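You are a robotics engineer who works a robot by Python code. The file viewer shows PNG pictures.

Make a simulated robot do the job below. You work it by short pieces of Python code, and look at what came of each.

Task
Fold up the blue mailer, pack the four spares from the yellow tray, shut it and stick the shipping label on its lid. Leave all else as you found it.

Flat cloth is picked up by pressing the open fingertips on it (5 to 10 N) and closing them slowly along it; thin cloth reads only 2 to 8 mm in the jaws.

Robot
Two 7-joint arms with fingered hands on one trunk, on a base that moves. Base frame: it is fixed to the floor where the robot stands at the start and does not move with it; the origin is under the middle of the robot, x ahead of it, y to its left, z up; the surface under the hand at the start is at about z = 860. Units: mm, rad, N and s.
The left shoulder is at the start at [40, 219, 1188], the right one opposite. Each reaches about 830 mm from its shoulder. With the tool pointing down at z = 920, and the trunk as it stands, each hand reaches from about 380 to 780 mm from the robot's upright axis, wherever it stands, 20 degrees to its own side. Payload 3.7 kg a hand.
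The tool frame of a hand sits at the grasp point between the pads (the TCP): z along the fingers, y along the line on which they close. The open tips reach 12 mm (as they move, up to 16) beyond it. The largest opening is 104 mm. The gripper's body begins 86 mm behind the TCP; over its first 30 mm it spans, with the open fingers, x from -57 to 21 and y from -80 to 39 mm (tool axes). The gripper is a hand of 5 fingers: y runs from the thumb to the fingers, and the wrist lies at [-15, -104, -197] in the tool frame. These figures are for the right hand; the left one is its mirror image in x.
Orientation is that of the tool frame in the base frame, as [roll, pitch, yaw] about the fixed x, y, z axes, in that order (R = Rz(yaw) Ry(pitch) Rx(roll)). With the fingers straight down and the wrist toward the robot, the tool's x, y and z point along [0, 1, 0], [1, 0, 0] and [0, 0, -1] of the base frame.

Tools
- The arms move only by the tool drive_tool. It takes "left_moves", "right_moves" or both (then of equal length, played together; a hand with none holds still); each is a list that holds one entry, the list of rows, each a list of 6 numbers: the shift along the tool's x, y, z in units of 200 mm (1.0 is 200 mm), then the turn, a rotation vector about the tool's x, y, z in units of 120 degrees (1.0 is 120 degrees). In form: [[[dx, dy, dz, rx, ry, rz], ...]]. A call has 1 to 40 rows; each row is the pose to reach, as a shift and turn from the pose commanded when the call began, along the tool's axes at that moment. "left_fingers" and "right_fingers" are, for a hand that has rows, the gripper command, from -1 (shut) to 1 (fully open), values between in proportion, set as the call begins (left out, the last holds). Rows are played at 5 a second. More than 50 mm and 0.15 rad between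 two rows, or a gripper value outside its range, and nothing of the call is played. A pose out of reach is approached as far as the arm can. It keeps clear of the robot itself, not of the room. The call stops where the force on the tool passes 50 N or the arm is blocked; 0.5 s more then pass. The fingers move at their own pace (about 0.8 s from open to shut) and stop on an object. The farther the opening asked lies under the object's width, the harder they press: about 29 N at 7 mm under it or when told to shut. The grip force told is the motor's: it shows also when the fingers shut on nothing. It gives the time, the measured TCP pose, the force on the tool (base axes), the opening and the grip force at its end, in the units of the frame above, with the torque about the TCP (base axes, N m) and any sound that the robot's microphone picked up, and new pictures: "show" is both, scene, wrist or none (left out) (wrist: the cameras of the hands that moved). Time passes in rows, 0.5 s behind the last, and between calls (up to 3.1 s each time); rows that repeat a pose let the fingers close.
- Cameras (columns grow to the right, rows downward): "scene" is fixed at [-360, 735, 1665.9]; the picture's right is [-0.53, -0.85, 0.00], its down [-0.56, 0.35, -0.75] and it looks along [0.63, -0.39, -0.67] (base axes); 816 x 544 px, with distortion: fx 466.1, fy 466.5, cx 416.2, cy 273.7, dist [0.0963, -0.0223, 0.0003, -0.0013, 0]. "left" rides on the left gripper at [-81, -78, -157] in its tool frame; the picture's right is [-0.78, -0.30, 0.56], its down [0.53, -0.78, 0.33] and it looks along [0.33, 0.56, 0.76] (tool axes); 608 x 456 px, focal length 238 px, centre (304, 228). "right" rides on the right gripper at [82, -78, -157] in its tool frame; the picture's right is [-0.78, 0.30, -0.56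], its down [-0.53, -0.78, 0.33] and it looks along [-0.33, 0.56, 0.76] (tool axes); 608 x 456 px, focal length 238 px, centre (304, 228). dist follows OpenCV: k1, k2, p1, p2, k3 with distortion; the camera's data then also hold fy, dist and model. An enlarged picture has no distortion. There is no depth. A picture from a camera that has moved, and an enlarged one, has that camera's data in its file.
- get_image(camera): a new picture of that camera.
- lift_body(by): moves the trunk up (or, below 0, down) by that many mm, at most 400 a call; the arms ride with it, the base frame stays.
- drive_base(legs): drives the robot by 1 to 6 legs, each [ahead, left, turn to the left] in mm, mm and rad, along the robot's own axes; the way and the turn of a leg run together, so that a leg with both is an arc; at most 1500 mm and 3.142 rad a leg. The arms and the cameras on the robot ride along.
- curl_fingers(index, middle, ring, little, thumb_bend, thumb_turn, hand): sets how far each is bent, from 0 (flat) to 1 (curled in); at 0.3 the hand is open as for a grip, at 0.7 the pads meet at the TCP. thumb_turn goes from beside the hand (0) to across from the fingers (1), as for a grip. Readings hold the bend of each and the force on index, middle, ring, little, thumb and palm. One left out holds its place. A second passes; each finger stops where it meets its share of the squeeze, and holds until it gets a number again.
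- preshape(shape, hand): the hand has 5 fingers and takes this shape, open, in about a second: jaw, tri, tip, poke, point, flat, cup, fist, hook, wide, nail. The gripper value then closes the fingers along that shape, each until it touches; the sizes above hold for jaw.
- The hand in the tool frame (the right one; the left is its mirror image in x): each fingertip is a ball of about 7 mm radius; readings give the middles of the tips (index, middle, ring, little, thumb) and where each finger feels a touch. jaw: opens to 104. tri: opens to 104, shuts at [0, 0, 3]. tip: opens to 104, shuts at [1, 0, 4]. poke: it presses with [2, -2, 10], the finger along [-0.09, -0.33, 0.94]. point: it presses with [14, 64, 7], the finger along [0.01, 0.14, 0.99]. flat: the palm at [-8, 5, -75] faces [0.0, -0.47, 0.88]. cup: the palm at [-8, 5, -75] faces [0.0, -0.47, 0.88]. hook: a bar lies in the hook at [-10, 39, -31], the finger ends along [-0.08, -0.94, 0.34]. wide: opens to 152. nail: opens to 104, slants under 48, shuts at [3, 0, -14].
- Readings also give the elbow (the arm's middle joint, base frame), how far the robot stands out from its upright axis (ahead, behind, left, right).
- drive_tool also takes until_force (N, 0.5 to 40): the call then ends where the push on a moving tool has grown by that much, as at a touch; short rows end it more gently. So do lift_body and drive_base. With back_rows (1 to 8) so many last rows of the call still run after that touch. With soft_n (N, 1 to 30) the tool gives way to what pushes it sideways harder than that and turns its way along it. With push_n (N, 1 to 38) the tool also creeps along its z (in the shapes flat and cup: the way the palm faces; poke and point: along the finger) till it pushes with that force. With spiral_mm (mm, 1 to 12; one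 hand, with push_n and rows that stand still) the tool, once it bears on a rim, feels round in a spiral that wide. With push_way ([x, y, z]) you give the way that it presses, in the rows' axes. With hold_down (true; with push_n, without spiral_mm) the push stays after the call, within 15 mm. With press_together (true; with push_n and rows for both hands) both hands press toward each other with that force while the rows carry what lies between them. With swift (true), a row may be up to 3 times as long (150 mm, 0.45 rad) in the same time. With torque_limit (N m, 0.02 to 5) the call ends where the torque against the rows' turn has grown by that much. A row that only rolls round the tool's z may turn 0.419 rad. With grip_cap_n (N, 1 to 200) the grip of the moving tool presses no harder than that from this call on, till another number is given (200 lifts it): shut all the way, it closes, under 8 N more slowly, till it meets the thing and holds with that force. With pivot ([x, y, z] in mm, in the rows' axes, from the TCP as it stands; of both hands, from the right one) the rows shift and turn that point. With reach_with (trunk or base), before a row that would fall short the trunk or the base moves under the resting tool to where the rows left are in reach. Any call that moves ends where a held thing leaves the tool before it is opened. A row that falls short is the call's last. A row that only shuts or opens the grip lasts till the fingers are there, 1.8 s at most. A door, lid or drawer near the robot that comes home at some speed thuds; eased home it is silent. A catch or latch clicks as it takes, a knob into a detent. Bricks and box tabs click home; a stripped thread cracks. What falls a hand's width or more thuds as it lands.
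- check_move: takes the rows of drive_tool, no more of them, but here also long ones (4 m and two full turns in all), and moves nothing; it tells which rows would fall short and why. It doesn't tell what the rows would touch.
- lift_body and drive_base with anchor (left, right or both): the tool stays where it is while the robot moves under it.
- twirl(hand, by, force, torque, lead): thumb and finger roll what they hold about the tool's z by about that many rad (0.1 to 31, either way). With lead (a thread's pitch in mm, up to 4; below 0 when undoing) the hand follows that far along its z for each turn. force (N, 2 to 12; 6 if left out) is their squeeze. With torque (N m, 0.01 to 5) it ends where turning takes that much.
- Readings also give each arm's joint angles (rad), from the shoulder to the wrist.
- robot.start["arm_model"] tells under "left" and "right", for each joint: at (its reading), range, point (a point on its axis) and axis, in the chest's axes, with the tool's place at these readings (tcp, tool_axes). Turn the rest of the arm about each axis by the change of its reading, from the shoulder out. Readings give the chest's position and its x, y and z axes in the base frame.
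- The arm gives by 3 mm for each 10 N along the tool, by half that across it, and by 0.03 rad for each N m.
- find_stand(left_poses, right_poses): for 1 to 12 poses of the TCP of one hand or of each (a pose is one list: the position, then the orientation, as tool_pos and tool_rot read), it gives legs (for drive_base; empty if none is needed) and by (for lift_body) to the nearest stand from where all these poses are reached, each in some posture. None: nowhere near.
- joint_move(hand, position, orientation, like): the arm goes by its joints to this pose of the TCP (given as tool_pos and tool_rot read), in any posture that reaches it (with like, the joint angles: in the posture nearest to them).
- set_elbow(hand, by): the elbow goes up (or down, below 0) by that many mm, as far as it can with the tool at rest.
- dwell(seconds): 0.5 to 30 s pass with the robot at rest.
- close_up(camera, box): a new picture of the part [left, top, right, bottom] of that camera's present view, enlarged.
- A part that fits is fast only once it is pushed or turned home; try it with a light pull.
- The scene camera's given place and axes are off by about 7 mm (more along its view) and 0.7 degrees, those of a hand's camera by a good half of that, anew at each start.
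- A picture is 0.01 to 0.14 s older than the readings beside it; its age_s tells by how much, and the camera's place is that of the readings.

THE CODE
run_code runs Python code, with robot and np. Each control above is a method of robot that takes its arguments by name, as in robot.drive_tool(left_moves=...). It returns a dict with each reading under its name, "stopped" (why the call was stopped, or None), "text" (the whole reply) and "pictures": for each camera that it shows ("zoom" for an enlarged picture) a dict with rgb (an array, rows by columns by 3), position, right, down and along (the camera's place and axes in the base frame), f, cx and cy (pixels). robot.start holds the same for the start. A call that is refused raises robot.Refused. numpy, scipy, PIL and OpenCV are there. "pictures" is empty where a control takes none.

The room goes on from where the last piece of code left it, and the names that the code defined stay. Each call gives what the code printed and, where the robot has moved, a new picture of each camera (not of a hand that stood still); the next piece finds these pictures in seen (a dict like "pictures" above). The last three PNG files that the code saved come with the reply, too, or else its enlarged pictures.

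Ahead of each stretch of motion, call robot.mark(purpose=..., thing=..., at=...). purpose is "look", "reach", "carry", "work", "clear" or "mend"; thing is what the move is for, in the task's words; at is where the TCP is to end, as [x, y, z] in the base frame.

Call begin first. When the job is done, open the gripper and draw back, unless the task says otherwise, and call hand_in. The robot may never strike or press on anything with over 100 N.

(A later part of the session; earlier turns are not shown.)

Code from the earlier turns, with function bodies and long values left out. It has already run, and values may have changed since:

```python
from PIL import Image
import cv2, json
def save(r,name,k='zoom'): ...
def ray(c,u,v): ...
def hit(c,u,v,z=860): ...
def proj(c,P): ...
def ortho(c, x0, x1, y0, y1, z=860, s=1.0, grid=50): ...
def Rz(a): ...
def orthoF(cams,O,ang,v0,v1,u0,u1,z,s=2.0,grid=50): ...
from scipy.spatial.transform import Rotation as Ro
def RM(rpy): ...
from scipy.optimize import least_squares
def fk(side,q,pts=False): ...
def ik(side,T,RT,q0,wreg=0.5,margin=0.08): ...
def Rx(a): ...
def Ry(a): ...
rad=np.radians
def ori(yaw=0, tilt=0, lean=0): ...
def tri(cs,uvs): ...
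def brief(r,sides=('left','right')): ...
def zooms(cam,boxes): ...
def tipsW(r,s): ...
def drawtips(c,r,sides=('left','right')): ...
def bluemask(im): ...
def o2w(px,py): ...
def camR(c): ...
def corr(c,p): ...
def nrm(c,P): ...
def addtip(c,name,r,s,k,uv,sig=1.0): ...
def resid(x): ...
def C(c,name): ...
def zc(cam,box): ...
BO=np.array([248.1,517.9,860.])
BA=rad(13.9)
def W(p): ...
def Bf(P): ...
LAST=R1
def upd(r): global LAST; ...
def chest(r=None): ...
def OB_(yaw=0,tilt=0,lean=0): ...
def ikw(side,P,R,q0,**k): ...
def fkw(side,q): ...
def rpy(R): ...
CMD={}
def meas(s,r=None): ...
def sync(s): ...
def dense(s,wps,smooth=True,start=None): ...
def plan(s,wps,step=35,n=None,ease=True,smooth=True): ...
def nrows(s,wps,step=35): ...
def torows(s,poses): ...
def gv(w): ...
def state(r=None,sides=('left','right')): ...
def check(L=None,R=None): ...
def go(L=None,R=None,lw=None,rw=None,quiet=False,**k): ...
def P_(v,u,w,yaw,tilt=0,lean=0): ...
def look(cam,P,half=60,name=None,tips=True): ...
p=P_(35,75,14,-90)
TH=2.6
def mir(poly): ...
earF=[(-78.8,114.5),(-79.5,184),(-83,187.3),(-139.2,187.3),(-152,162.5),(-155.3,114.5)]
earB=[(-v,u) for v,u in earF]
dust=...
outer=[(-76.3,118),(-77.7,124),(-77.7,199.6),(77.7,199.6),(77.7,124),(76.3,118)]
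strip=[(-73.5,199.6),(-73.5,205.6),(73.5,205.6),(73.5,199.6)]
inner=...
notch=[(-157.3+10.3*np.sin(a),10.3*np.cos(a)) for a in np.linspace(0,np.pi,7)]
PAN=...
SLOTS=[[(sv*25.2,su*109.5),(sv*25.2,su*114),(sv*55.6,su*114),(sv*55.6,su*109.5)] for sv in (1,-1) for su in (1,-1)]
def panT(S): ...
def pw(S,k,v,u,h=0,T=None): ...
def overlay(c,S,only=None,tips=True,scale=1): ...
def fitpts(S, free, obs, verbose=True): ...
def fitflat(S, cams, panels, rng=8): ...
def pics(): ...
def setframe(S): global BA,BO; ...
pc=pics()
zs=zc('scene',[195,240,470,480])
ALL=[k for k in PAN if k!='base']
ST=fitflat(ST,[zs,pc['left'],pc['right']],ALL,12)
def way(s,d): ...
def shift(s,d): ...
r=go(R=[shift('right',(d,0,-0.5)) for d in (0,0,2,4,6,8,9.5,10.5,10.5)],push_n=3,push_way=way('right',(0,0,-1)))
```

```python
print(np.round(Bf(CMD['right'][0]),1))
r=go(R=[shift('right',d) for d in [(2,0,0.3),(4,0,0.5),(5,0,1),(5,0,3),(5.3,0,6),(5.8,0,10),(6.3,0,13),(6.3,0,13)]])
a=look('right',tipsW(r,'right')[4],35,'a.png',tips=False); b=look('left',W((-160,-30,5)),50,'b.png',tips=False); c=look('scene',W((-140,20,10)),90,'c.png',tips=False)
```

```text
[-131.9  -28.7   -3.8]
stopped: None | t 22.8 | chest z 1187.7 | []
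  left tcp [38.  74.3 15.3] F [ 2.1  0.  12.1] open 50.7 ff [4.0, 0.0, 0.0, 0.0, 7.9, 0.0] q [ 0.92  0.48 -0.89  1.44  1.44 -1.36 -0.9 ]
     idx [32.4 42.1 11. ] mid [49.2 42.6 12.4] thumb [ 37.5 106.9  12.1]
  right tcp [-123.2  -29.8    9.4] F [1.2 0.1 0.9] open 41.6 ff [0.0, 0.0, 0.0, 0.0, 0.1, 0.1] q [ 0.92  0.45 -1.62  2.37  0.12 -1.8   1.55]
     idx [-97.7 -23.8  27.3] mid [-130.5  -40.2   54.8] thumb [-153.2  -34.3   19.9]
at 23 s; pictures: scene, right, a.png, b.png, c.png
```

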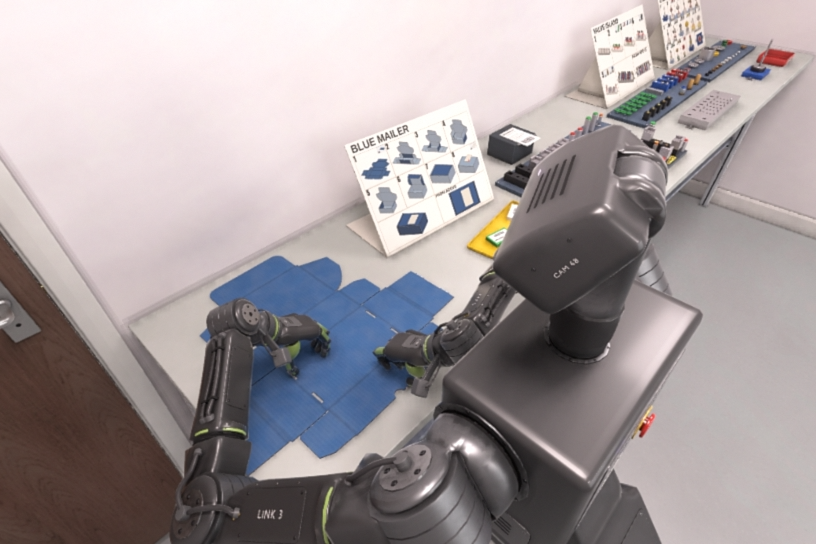

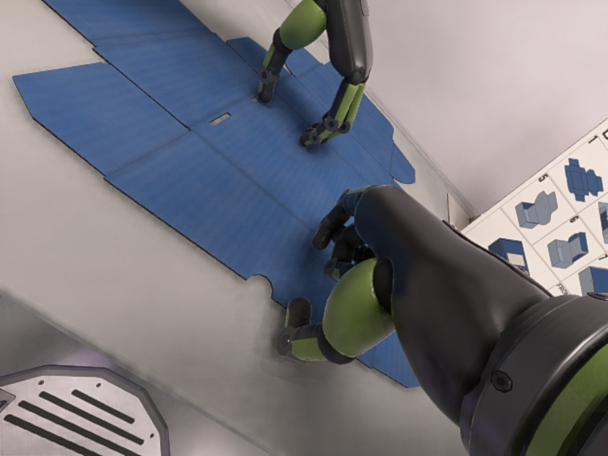

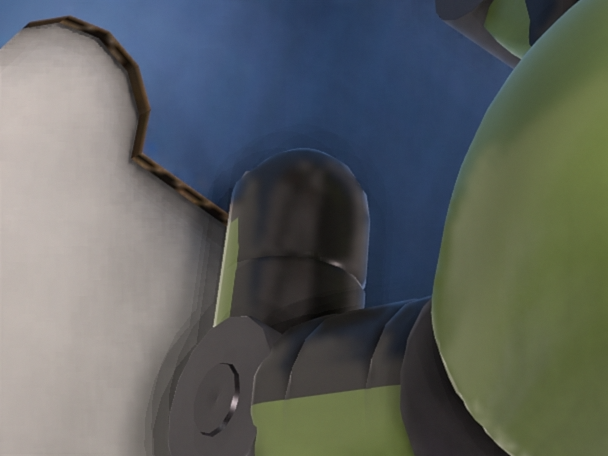

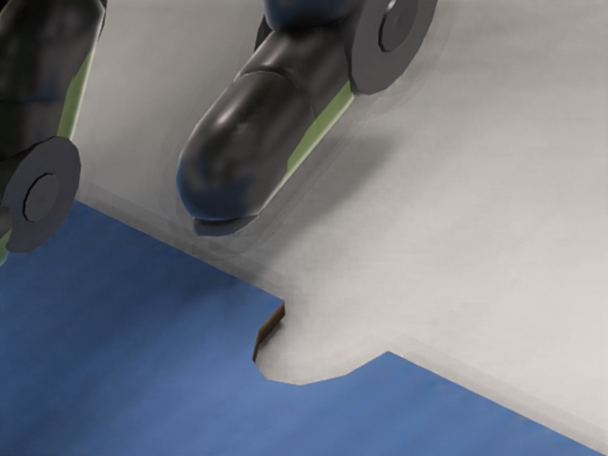

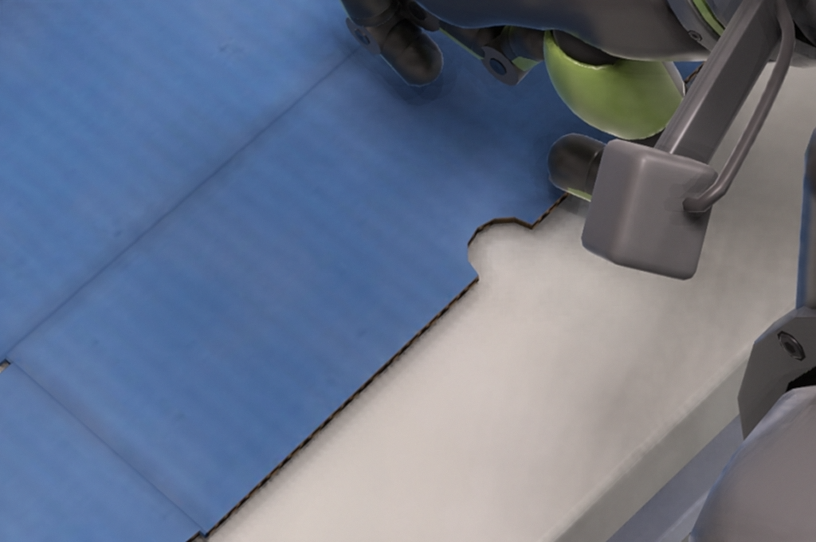

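```python
TO=BO.copy(); TA=BA     # table frame: front edge v=-220, left edge u=281
def Tf(P): return (np.array(P,float)-TO)@Rz(TA)
def TW(p): return TO+Rz(TA)@np.array(p,float)
zs=zc('scene',[195,240,470,480])
s0=dict(ST); s0['a']+=3; s0['x']+=6; s0['y']+=2
ST=fitflat(s0,[zs],ALL,12); ST=fitflat(ST,[zs],ALL,6)
Image.fromarray(overlay(zs,ST)).save('a.png')
print('blank in table frame',Tf([ST['x'],ST['y'],860]),'robot',Tf([*LAST['robot x, y, heading'][:2],0]))
def axes(z,y):
    z=np.array(z,float); z/=np.linalg.norm(z); y=np.array(y,float); y-=z*(y@z); y/=np.linalg.norm(y); return np.array([np.cross(y,z),y,z]).T
def test(side,name,tip,tiptool,R,q0,stand=(-480,0),dz=0):
    T=np.array(tip,float)-R@np.array(tiptool,float)-np.array([stand[0]+3,stand[1],328+dz])
    q,e1,e2=ik(side,T,R,np.array(q0),wreg=.2,margin=.04); P=fk(side,q,True)[2]; off=np.array([stand[0]+3,stand[1],328+dz])
    print(side,name,np.round(q,2),'err',round(e1,1),round(e2,2),'elbow',np.round(P[3]+off),'wrist',np.round(P[5]+off)); return q
q=np.array(LAST['left_joint angles'])
for nm,tip,R in [('A0',(140,105,-10),axes((0,-1,0),(1,0,-1))),('A0b',(140,105,-10),axes((0.3,-1,0),(1,0,-1))),('A45',(125,105,42),axes((0.2,-1,0),(1,0,-.6))),('A130',(38,105,60),axes((0,-1,-.1),(1,0,0)))]:
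    q=test('left',nm,tip,(-6,59,3),R,q)
q=np.array(LAST['left_joint angles'])
for nm,tip,R in [('side0',(0,265,-12),ori(-90,45)),('side0b',(-30,265,-12),ori(-70,45)),('side90',(0,128,140),ori(-90,20)),('sidepinch',(0,128,25),ori(-90,0))]:
    q=test('left',nm,tip,(0,-40,2),R,q)
q=np.array(LAST['right_joint angles'])
for nm,tip,R in [('front0',(-145,-35,-10),ori(10,22)),('front90',(-86,-35,68),ori(10,8)),('front135',(-20,-35,55),ori(10,0)),('rside',(-62,-185,-10),ori(10,22)),('rside',(-62,-185,-10),ori(30,22))]:
    q=test('right',nm,tip,(1,-29,-15),R,q)
```

```text
flat fit 240 pts, median res 0.31 {'x': np.float64(255.78), 'y': np.float64(519.73), 'a': np.float64(16.28)}
flat fit 241 pts, median res 0.3 {'x': np.float64(255.76), 'y': np.float64(519.67), 'a': np.float64(16.28)}
blank in table frame [ 7.8616309  -0.12117684  0.        ] robot [-455.411174     -9.88699103 -860.        ]
left A0 [ 0.63  0.61 -0.7   1.26  1.83 -0.81  1.04] err 0.0 0.0 elbow [-270.  389.  121.] wrist [ 10. 305.  91.]
left A0b [ 0.46  0.59 -0.63  1.54  1.26 -0.58  1.68] err 0.0 0.0 elbow [-305.  386.   95.] wrist [-40. 260.  94.]
left A45 [ 0.41  0.67 -0.59  1.66  1.37 -0.49  1.39] err 0.0 0.0 elbow [-323.  406.  100.] wrist [-62. 272. 109.]
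left A130 [ 0.11  0.71 -0.43  1.74  2.16 -0.49  0.01] err 0.0 0.0 elbow [-395.  419.   86.] wrist [-125.  306.   59.]
left side0 [ 0.62  0.6  -0.31  0.9   2.09 -1.71 -1.68] err 0.0 0.0 elbow [-270.  393.  126.] wrist [ 15. 451.  83.]
left side0b [ 0.2   0.67 -0.06  1.41  2.09 -1.29 -1.49] err 0.0 0.0 elbow [-372.  415.   89.] wrist [-80. 445.  83.]
left side90 [ 0.88  0.55 -0.53  1.58  1.71 -1.48 -0.84] err 0.0 0.0 elbow [-216.  375.  167.] wrist [ 15. 257. 305.]
left sidepinch [ 0.84  0.49 -0.77  1.53  1.39 -1.45 -0.85] err 0.0 0.0 elbow [-217.  357.  150.] wrist [ 15. 192. 224.]
right front0 [ 0.9   0.53 -1.78  2.27 -0.25 -1.63  1.62] err 0.0 0.0 elbow [-220. -362.  148.] wrist [-278.  -75.  131.]
right front90 [ 1.12  0.52 -1.46  2.2   0.41 -1.58  1.4 ] err 0.0 0.0 elbow [-182. -360.  208.] wrist [-182.  -68.  238.]
right front135 [ 1.16  0.47 -1.4   1.88  0.62 -1.42  1.21] err 0.0 0.0 elbow [-170. -346.  217.] wrist [-92. -64. 237.]
right rside [ 0.81  1.04 -1.48  2.19 -0.15 -1.    1.49] err 0.0 0.0 elbow [-310. -484.  207.] wrist [-195. -225.  131.]
right rside [ 0.92  1.14 -1.56  2.11 -0.05 -0.53  1.31] err 0.0 0.0 elbow [-319. -499.  238.] wrist [-174. -268.  131.]
at 23 s; pictures: a.png
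```

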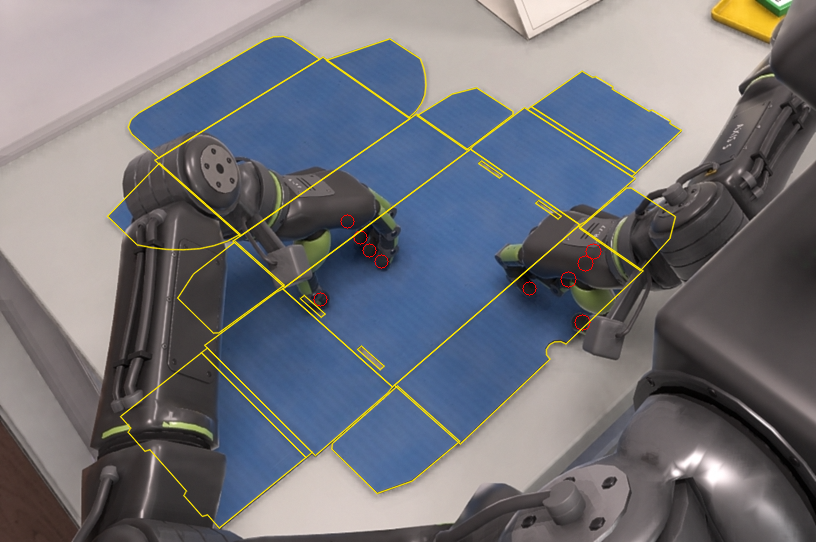

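```python
setframe(ST)
h=LAST['robot x, y, heading'][2]
d=Rz(-h)@Rz(TA)@np.array([-120,184,0])
robot.mark(purpose='carry',thing='blue mailer blank, over the table edge',at=(meas('left')[0]+Rz(TA)@np.array([-120,184,0])).tolist())
r0=LAST
r=upd(robot.drive_base(legs=[[float(d[0]),float(d[1]),0.0]]))
def ride(r0,r):
    a0,a1=r0['robot x, y, heading'],r['robot x, y, heading']; Rr=Rz(a1[2]-a0[2])
    return lambda P:Rr@(np.array(P)-[a0[0],a0[1],0])+[a1[0],a1[1],0],Rr
f,Rr=ride(r0,r)
for s in CMD: CMD[s]=(f(CMD[s][0]),Rr@CMD[s][1])
s0=dict(ST); s0['x'],s0['y']=f([ST['x'],ST['y'],0])[:2]; s0['a']+=np.degrees(r['robot x, y, heading'][2]-h)
pc=pics(); ST=fitflat(s0,list(pc.values()),['back','lid','tuck','eBR','dustR','outR','inR'],14); setframe(ST); state()
print(r['robot x, y, heading'],'blank in table frame',Tf(BO))
Image.fromarray(overlay(pc['scene'],ST,scale=1.5)).save('a.png'); Image.fromarray(overlay(pc['right'],ST,scale=1.5)).save('b.png'); Image.fromarray(overlay(pc['left'],ST,scale=1.5)).save('c.png')
```

```text
flat fit 77 pts, median res 2.78 {'x': np.float64(83.78), 'y': np.float64(659.46), 'a': np.float64(18.0)}
stopped: None | t 25.1 | chest z 1187.8 | []
  left tcp [47.  80.  14.6] F [-1.   3.  13.2] open 49.0 ff [11.5, 0.0, 0.0, 0.0, 7.6, 0.0] q [ 0.91  0.48 -0.88  1.44  1.45 -1.36 -0.9 ]
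     idx [38.6 49.7 11. ] mid [56.1 50.  11.7] thumb [ 48.1 115.1  12. ]
  right tcp [-120.7  -11.    10. ] F [-0.4 -0.5  0.6] open 42.7 ff [0.0, 0.1, 0.0, 0.1, 0.0, 0.1] q [ 0.92  0.45 -1.62  2.37  0.12 -1.8   1.55]
     idx [-94.9  -6.8  27.9] mid [-128.8  -20.9   55.4] thumb [-151.2  -13.6   20.8]
[-352.2, 546.2, 0.27] blank in table frame [-125.50190693  176.88437936    0.        ]
at 25 s; pictures: scene, right, left, a.png, b.png, c.png
```

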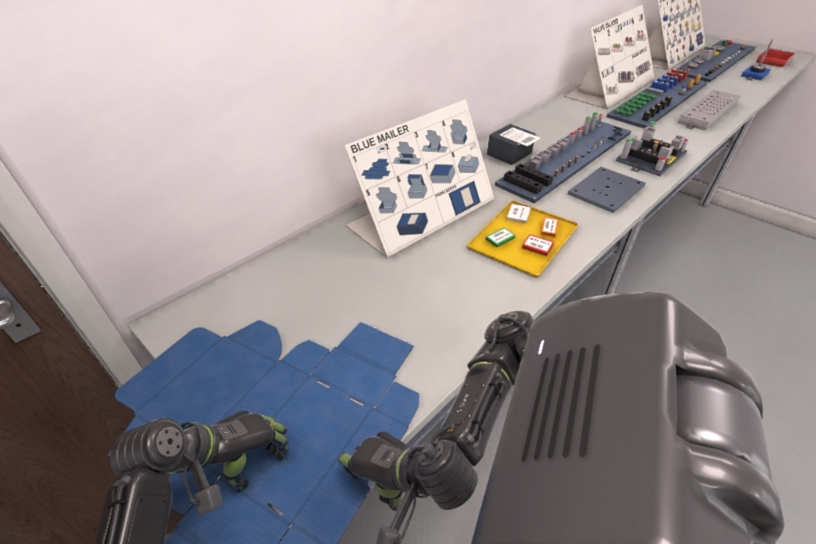

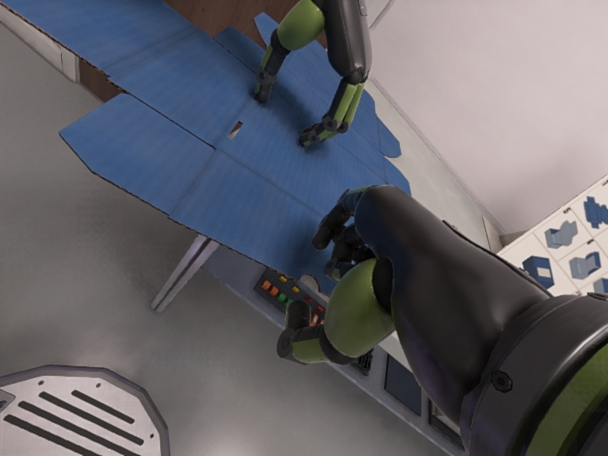

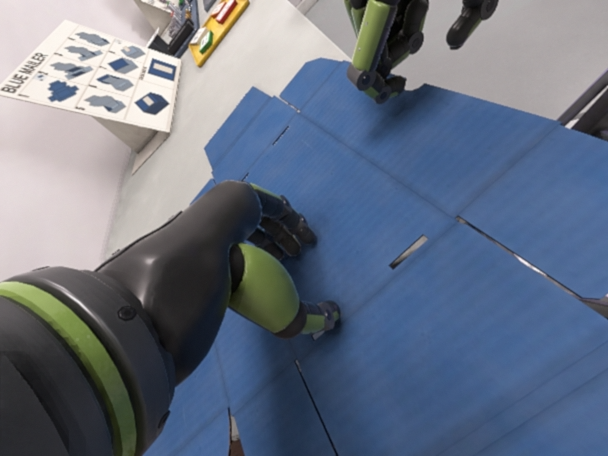

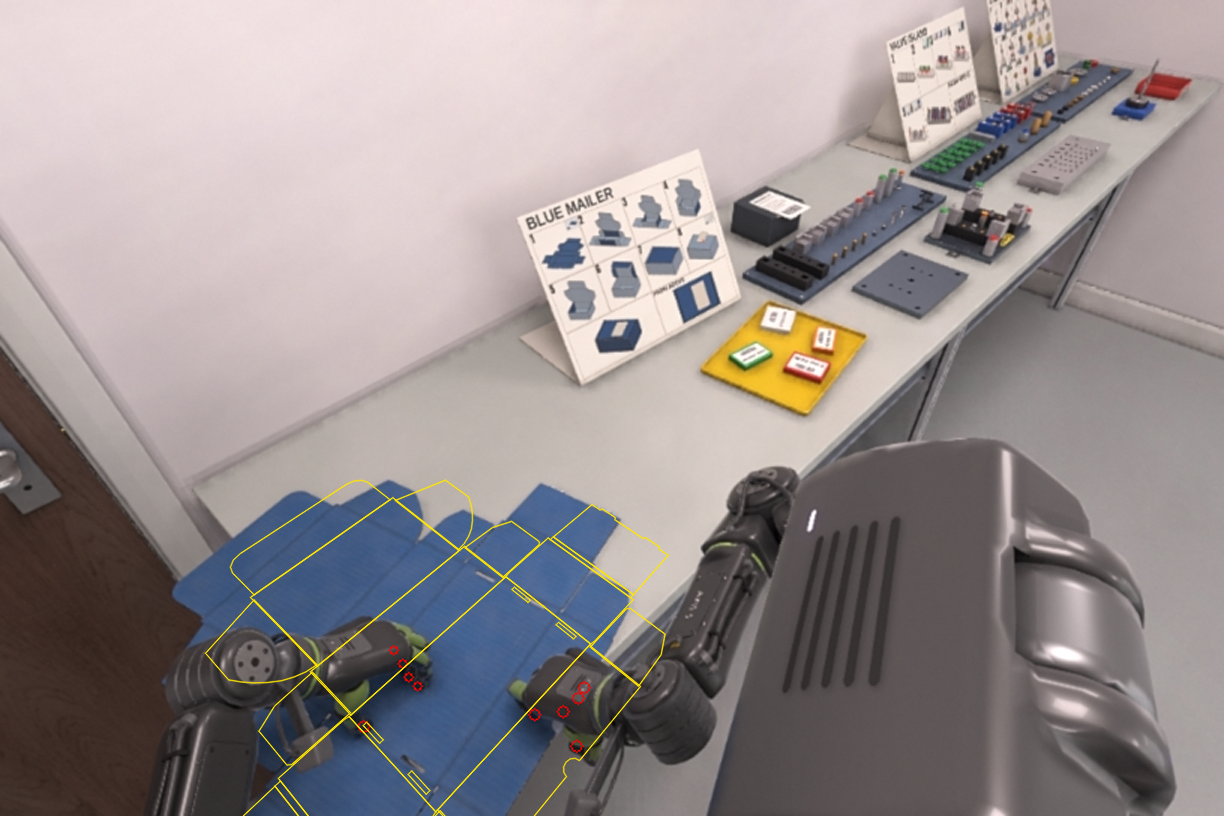

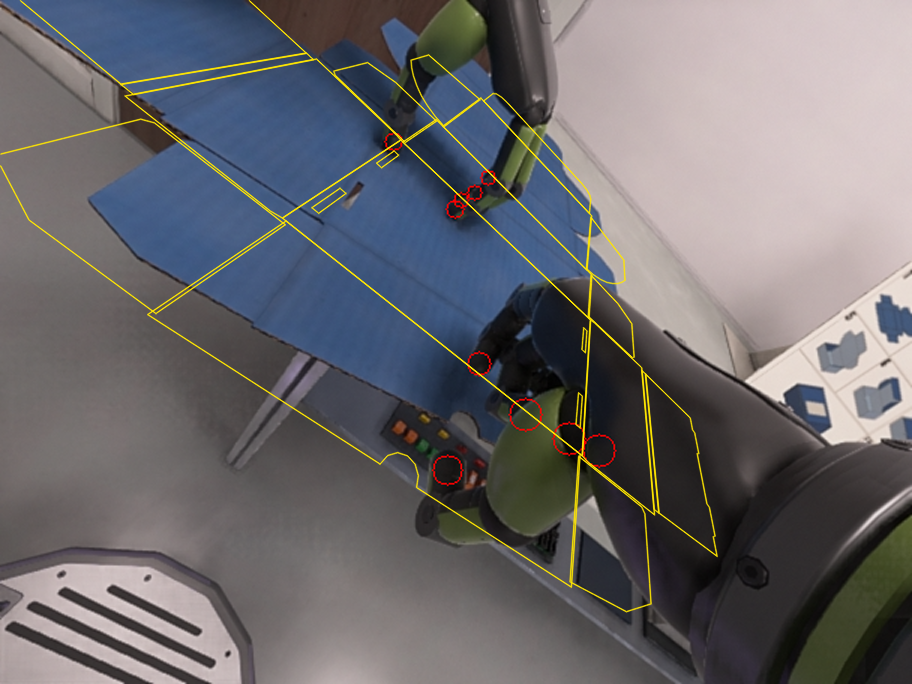

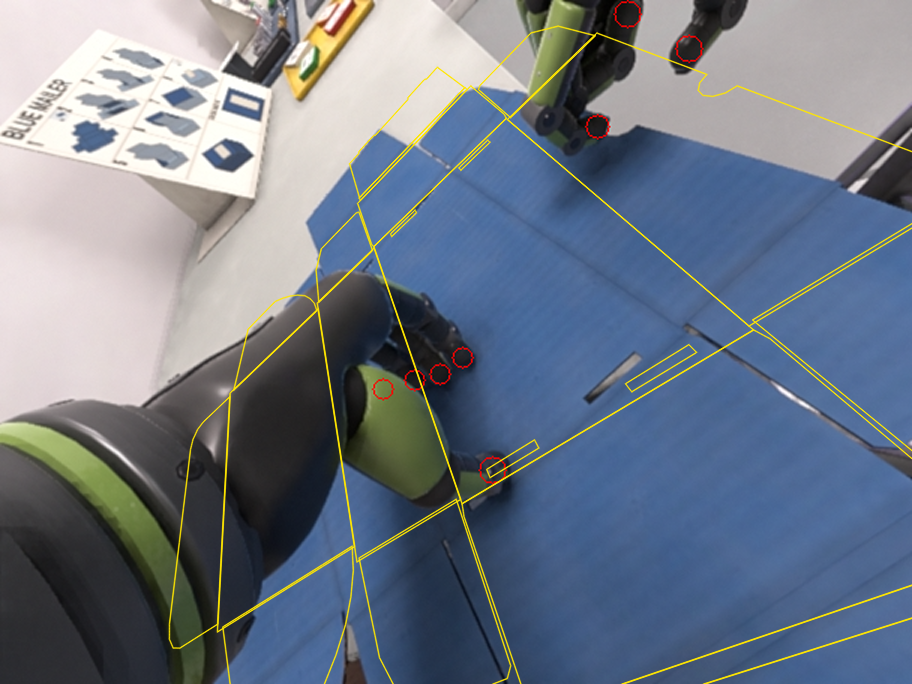

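```python
z=TH/2
s0=fitpts(ST,['x','y','a'],[(pc['scene'],'inR',70.6,-284.6,z,361,322),(pc['scene'],'inR',-70.6,-284.6,z,413,346),(pc['scene'],'dustR',275,-178.6,z,260,320),(pc['scene'],'eFR',-139.2,-187.3,z,419,407)])
zs=zc('scene',[110,310,440,544])
ST=fitflat(s0,[zs],['back','lid','tuck','eBR','dustR','outR','inR','eFR'],6); setframe(ST); state()
print('blank in table frame',Tf(BO),ST['a']-np.degrees(TA))
ZTRAY=zc('scene',[455,190,591,280]); ZLAB=zc('scene',[470,105,570,171]); Image.fromarray(ZTRAY['rgb']).save('a.png')
Image.fromarray(np.hstack([overlay(pc['left'],ST,scale=1.3),overlay(pc['right'],ST,scale=1.3)])).save('b.png'); Image.fromarray(overlay(zs,ST)).save('c.png')
```

```text
{'x': 118.2, 'y': 682.5, 'a': 26.1} res [  0.3   6.9   1.9  10.8   1.   -0.5  -3.2 -14.6]
flat fit 179 pts, median res 0.29 {'x': np.float64(119.47), 'y': np.float64(673.2), 'a': np.float64(28.23)}
stopped: None | t 25.1 | chest z 1187.8 | []
  left tcp [22.6 75.2 14.6] F [-0.5  3.1 13.2] open 49.0 ff [11.5, 0.0, 0.0, 0.0, 7.6, 0.0] q [ 0.91  0.48 -0.88  1.44  1.45 -1.36 -0.9 ]
     idx [ 8.9 46.9 11. ] mid [26.2 44.  11.7] thumb [ 29.8 109.5  12. ]
  right tcp [-158.7   15.4   10. ] F [-0.5 -0.4  0.6] open 42.7 ff [0.0, 0.1, 0.0, 0.1, 0.0, 0.1] q [ 0.92  0.45 -1.62  2.37  0.12 -1.8   1.55]
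     idx [-132.5   14.9   27.9] mid [-168.4    7.1   55.4] thumb [-189.1   18.2   20.8]
blank in table frame [-87.56058635 181.654011     0.        ] 14.325211614963935
at 25 s; pictures: a.png, b.png, c.png
```

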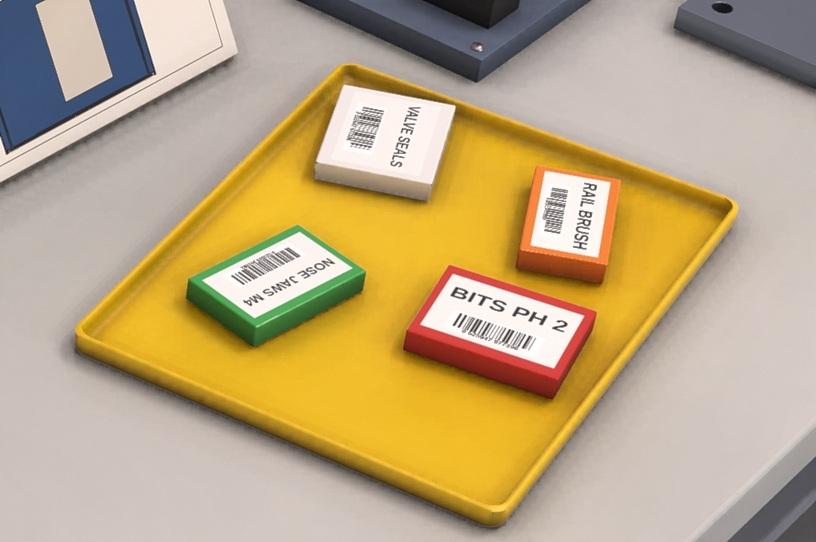

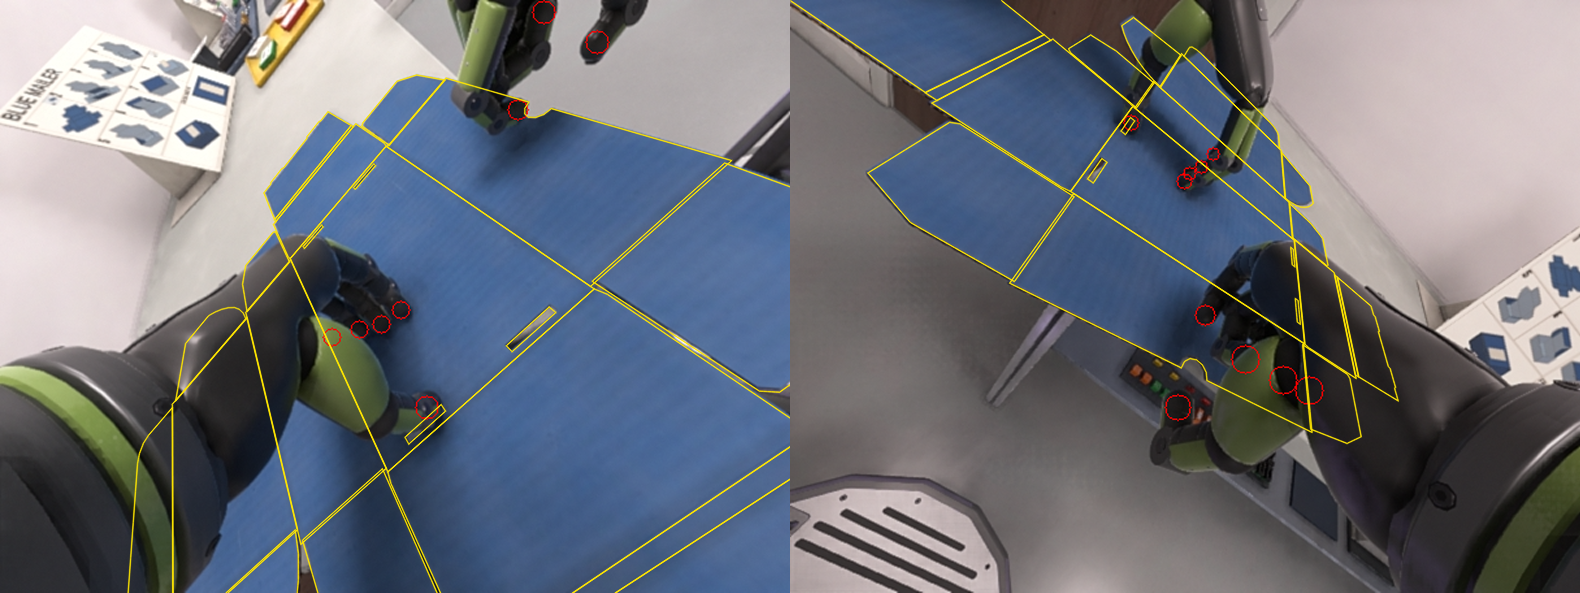

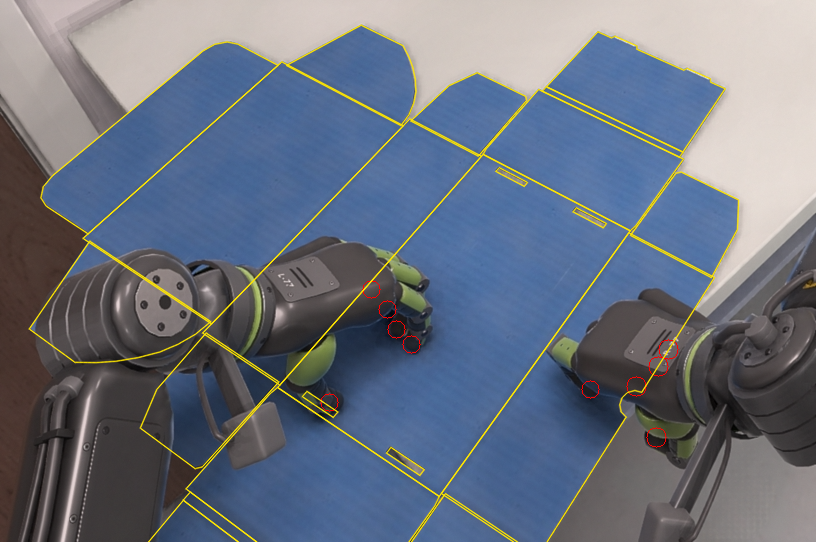

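```python
def at(tip,tt,R): return (W(tip)-R@np.array(tt,float),R)
TTH=np.array([1,-29.3,-15])
def frontpt(th,rho,u,d=9.5):
    t=rad(th); return (-76.3-rho*np.cos(t)-d*np.sin(t),u,1.3+rho*np.sin(t)-d*np.cos(t))
Rf=OB_(0,25)
w1=[at((-182,27,5),TTH,OB_(-3,19)),at((-173,32,-12),TTH,Rf),at((-155,33,-14),TTH,Rf),at((-146,33,-11),TTH,Rf)]+[at(frontpt(th,rho,u),TTH,Rf) for th,rho,u in ((8,70,33),(20,68,31))]
Rp=plan('right',w1,step=14); print(len(Rp))
t=check(R=Rp)
if 'every row' in t:
    robot.mark(purpose='work',thing='fold up the front wall of the blue mailer',at=w1[-1][0].tolist())
    r=go(R=Rp+Rp[-1:]*2)
    a=look('left',W((-130,30,15)),110,'a.png',tips=False); b=look('right',W((-130,30,15)),90,'b.png',tips=False)
```

```text
15
every row is in reach
right fingertips at the last pose, as now bent (base frame): [[27.0, 659.0, 900.0], [-6.0, 631.0, 916.0], [-6.0, 613.0, 922.0], [-3.0, 602.0, 927.0], [-19.0, 635.0, 876.0]]
stopped: stopped in row 3 (left hand): the held thing left the tool; the commanded pose is now the measured one | t 26.1 | chest z 1188.6 | []
  left tcp [20.7 73.7 15.1] F [-0.6 -0.6  1.2] open 50.3 ff [0.0, 0.2, 0.0, 0.0, 1.1, 0.0] q [ 0.9   0.48 -0.88  1.45  1.46 -1.36 -0.9 ]
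     idx [ 6.6 41.1 12.1] mid [23.2 40.4 11.8] thumb [ 29.1 105.6  11.8]
  right tcp [-156.7   15.7   10.2] F [ 0.1 -0.5  0.5] open 42.7 ff [0.1, 0.0, 0.1, 0.0, 0.1, 0.0] q [ 0.92  0.45 -1.64  2.37  0.08 -1.81  1.55]
     idx [-131.    15.3   28.7] mid [-167.5    7.4   55.3] thumb [-187.4   18.5   20.2]
at 26 s; pictures: scene, a.png, b.png
```

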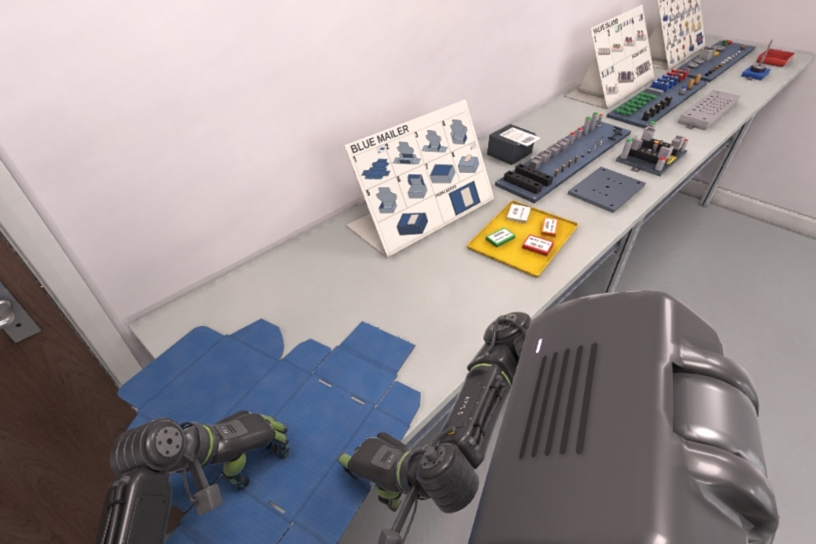

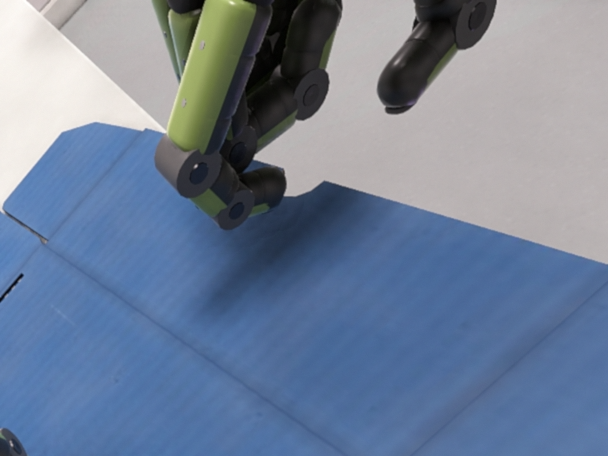

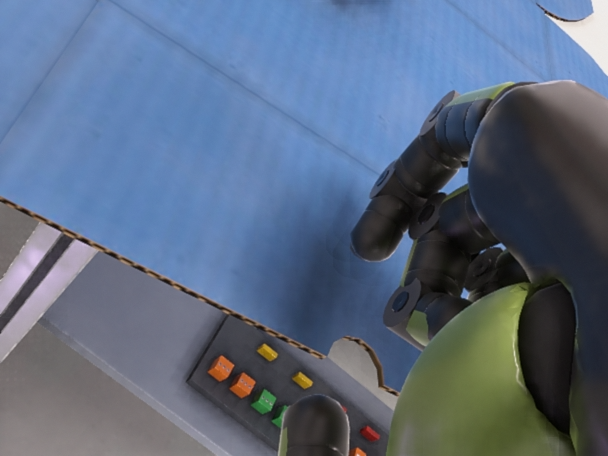

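```python
sync('left'); sync('right')
robot.mark(purpose='work',thing='hold the blue mailer floor down',at=meas('left')[0].tolist())
r=go(L=[shift('left',(0,0,-1))]*4,push_n=14,hold_down=True)
zs=zc('scene',[110,310,440,544]); ST=fitflat(ST,[zs],['back','lid','tuck','eBR','dustR','outR','inR','eFR'],6); setframe(ST)
Rf=OB_(0,25)
w1=[at((-182,27,5),TTH,OB_(-3,19)),at((-173,32,-12),TTH,Rf),at((-155,33,-14),TTH,Rf),at((-146,33,-11),TTH,Rf)]+[at(frontpt(th,rho,u),TTH,Rf) for th,rho,u in ((8,70,33),(20,68,31))]
Rp=plan('right',w1,step=14)
robot.mark(purpose='work',thing='fold up the front wall of the blue mailer',at=w1[-1][0].tolist())
r=go(R=Rp+Rp[-1:]*2)
a=look('left',W((-130,30,15)),110,'a.png',tips=False); b=look('right',W((-130,30,15)),90,'b.png',tips=False)
```

```text
stopped: None | t 27.2 | chest z 1188.3 | []
  left tcp [22.7 73.1 13. ] F [-1.8  0.6 14.5] open 50.1 ff [4.3, 2.7, 0.1, 0.1, 8.3, 0.0] q [ 0.9   0.48 -0.87  1.44  1.46 -1.36 -0.92]
     idx [ 9.1 43.3  9.6] mid [25.9 40.1  9.9] thumb [ 31.2 106.3   8.4]
  right tcp [-157.1   15.7   10.3] F [-0.2 -0.1  0. ] open 42.7 ff [0.0, 0.1, 0.0, 0.1, 0.0, 0.1] q [ 0.92  0.45 -1.63  2.37  0.08 -1.8   1.55]
     idx [-131.5   15.3   28.9] mid [-168.     7.5   55.4] thumb [-187.9   18.6   20.2]
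flat fit 181 pts, median res 0.29 {'x': np.float64(120.6), 'y': np.float64(670.24), 'a': np.float64(27.82)}
stopped: None | t 30.9 | chest z 1187.9 | []
  left tcp [22.7 76.4 13.1] F [-0.6  1.8 14.5] open 50.1 ff [4.2, 6.9, 0.0, 0.0, 4.8, 0.0] q [ 0.9   0.48 -0.87  1.44  1.46 -1.35 -0.92]
     idx [10.7 46.8 10.1] mid [26.5 42.  10. ] thumb [ 30.6 108.5   8.9]
  right tcp [-110.8   30.2   13.3] F [-2.1 -1.5 -2.4] open 42.7 ff [0.0, 0.1, 0.0, 0.1, 3.9, 0.0] q [ 0.95  0.44 -1.78  2.27 -0.25 -1.66  1.59]
     idx [-91.3  31.7  38.1] mid [-133.    21.2   53.9] thumb [-143.2   30.8   14.5]
at 31 s; pictures: scene, right, a.png, b.png
```

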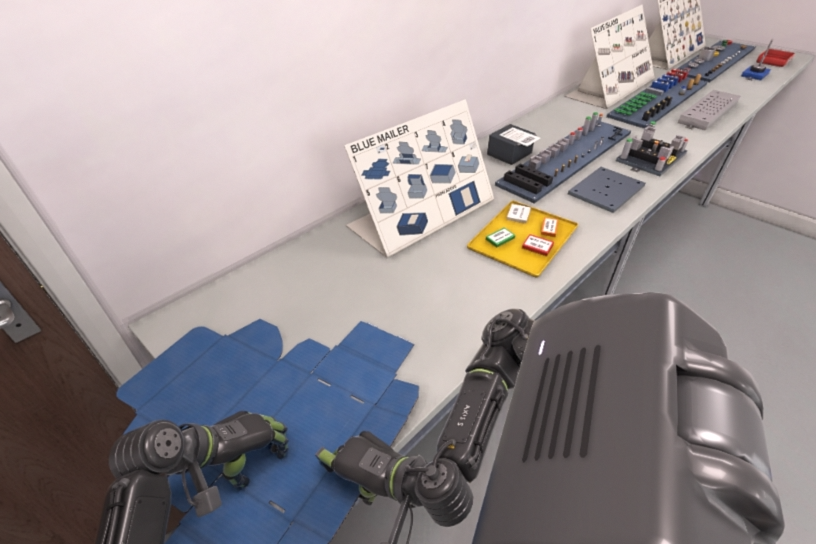

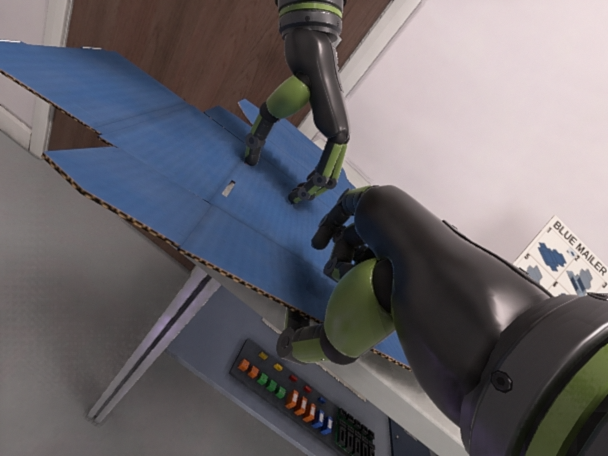

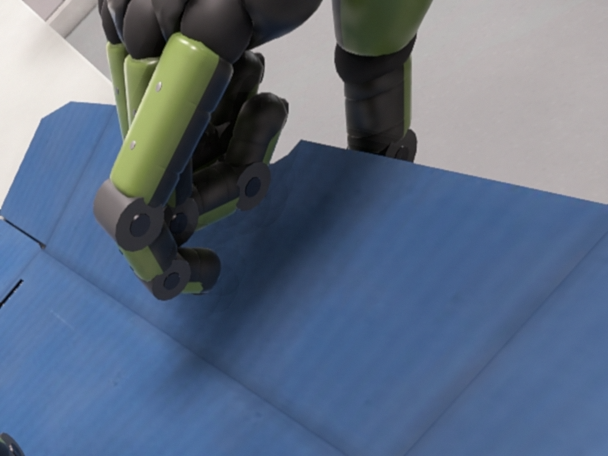

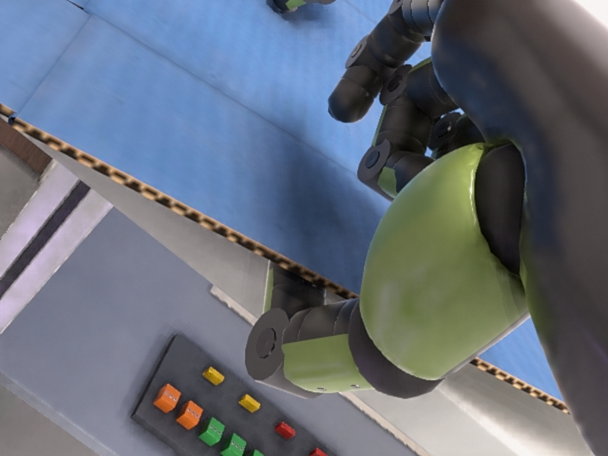

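```python
w1=[at(frontpt(th,rho,u),TTH,Rf) for th,rho,u in ((30,69,30),(42,69,29),(55,69,28))]
Rp=plan('right',w1,step=11,ease=False)
r=go(R=Rp+Rp[-1:]*3)
print(r['right_ft_torque'])
pc=pics(); zs=zc('scene',[110,310,440,544]); ST=fitflat(ST,[zs],['back','lid','tuck','eBR','dustR','outR','inR'],6)
ST['front']=53
Image.fromarray(np.hstack([overlay(pc['left'],ST,scale=1.3),overlay(pc['right'],ST,scale=1.3)])).save('b.png'); Image.fromarray(overlay(zs,ST)).save('c.png')
```

```text
stopped: None | t 32.8 | chest z 1187.2 | []
  left tcp [23.4 76.6 14.7] F [-0.2  0.2 13.7] open 49.7 ff [8.8, 4.0, 0.1, 0.0, 4.5, 0.1] q [ 0.9   0.48 -0.87  1.44  1.46 -1.35 -0.91]
     idx [ 9.5 46.6 12.4] mid [26.7 43.2 12.8] thumb [ 31.1 108.8  10.4]
  right tcp [-90.3  27.3  49.4] F [-2.5 -0.  -3.7] open 42.7 ff [0.0, 0.0, 0.1, 0.0, 4.0, 0.1] q [ 1.03  0.44 -1.69  2.3  -0.12 -1.67  1.54]
     idx [-70.8  28.8  74.2] mid [-112.5   18.3   90. ] thumb [-124.    29.2   50.9]
[0.05, -0.16, 0.02]
flat fit 154 pts, median res 0.4 {'x': np.float64(123.31), 'y': np.float64(668.66), 'a': np.float64(29.18)}
at 33 s; pictures: scene, right, b.png, c.png
```

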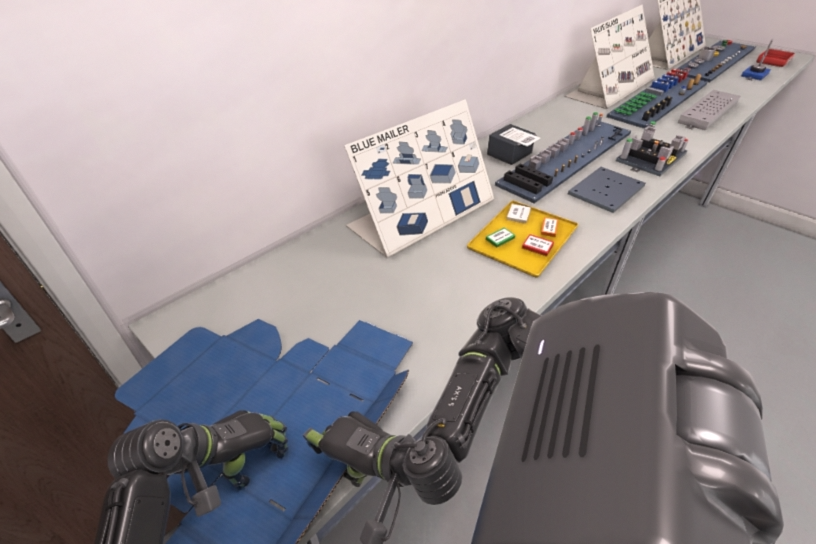

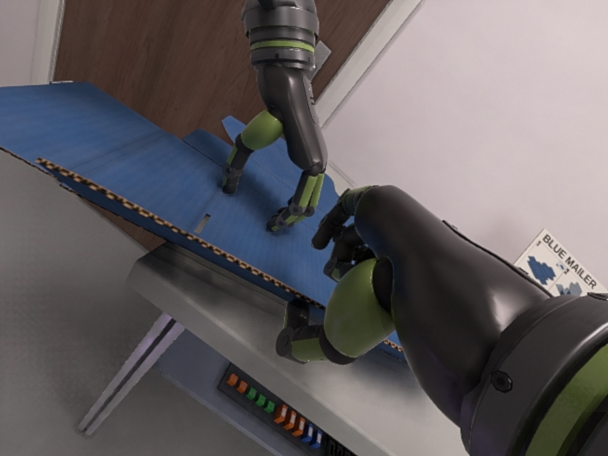

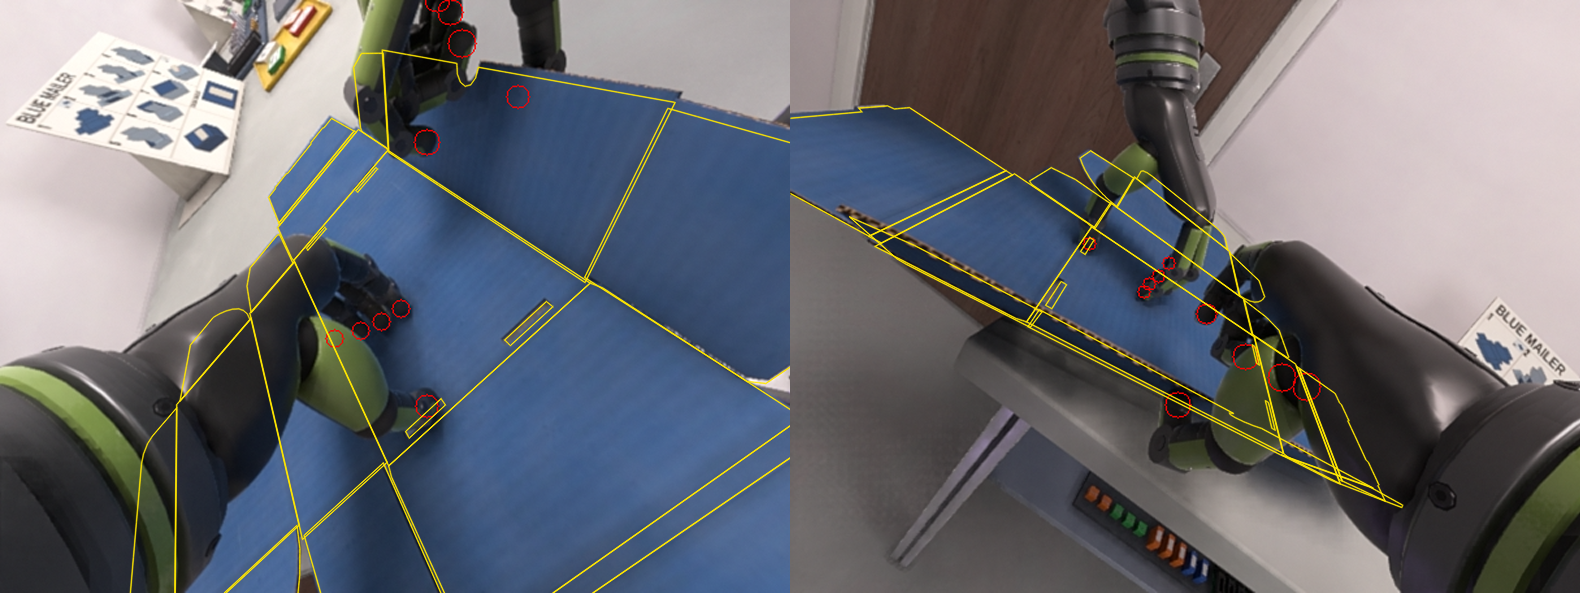

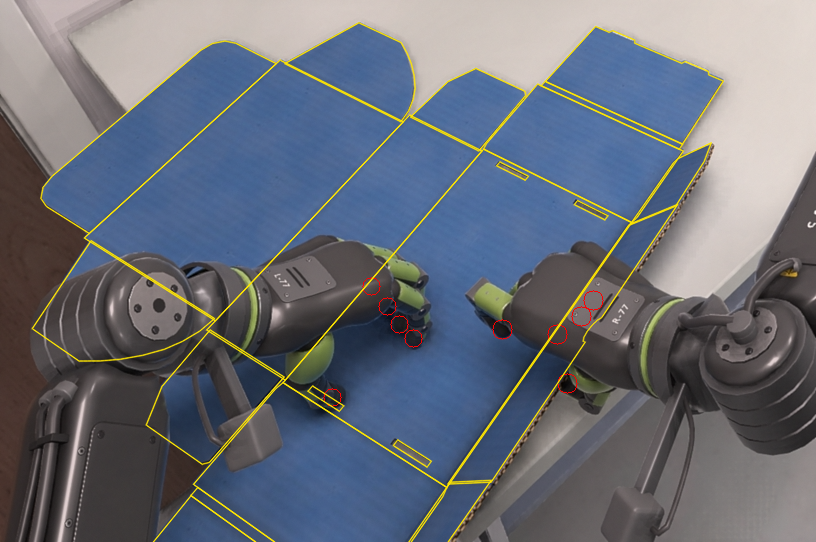

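```python
setframe(ST)
w1=[at(frontpt(th,rho,u),TTH,OB_(0,ti,le)) for th,rho,u,ti,le in ((70,68,26,27,7),(90,67,25,30,16),(104,67,24,32,21),(116,67,24,33,24))]
Rp=plan('right',w1,step=14)
t=check(R=Rp)
if 'every row' in t:
    r=go(R=Rp+Rp[-1:]*2)
    pc=pics(); zs=zc('scene',[110,310,440,544]); ST=fitflat(ST,[zs],['back','lid','tuck','eBR','dustR','outR','inR'],6)
    ST['front']=113
    Image.fromarray(np.hstack([overlay(pc['left'],ST,scale=1.3),overlay(pc['right'],ST,scale=1.3)])).save('b.png'); Image.fromarray(overlay(zs,ST)).save('c.png')
```

```text
every row is in reach
right fingertips at the last pose, as now bent (base frame): [[112.0, 676.0, 953.0], [80.0, 643.0, 959.0], [80.0, 624.0, 957.0], [83.0, 612.0, 957.0], [63.0, 664.0, 926.0]]
stopped: None | t 36.5 | chest z 1189.0 | []
  left tcp [22.  79.4 14.3] F [-2.  -0.  13.8] open 48.8 ff [4.1, 3.0, 0.0, 0.0, 19.2, 0.0] q [ 0.9   0.48 -0.87  1.44  1.46 -1.35 -0.91]
     idx [ 7.4 49.7 11.7] mid [24.5 45.9 12.1] thumb [ 30.6 110.5  10.5]
  right tcp [-22.4  22.4  72. ] F [-2.   0.5  1.7] open 42.7 ff [0.0, 0.1, 0.1, 0.1, 2.8, 0.0] q [ 0.96  0.62 -1.55  2.16 -0.26 -1.18  1.88]
     idx [-6.5 12.6 97.5] mid [-50.   -1.  102.2] thumb [-53.9  26.6  72.5]
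flat fit 169 pts, median res 0.29 {'x': np.float64(127.5), 'y': np.float64(668.85), 'a': np.float64(30.95)}
at 36 s; pictures: scene, right, b.png, c.png
```

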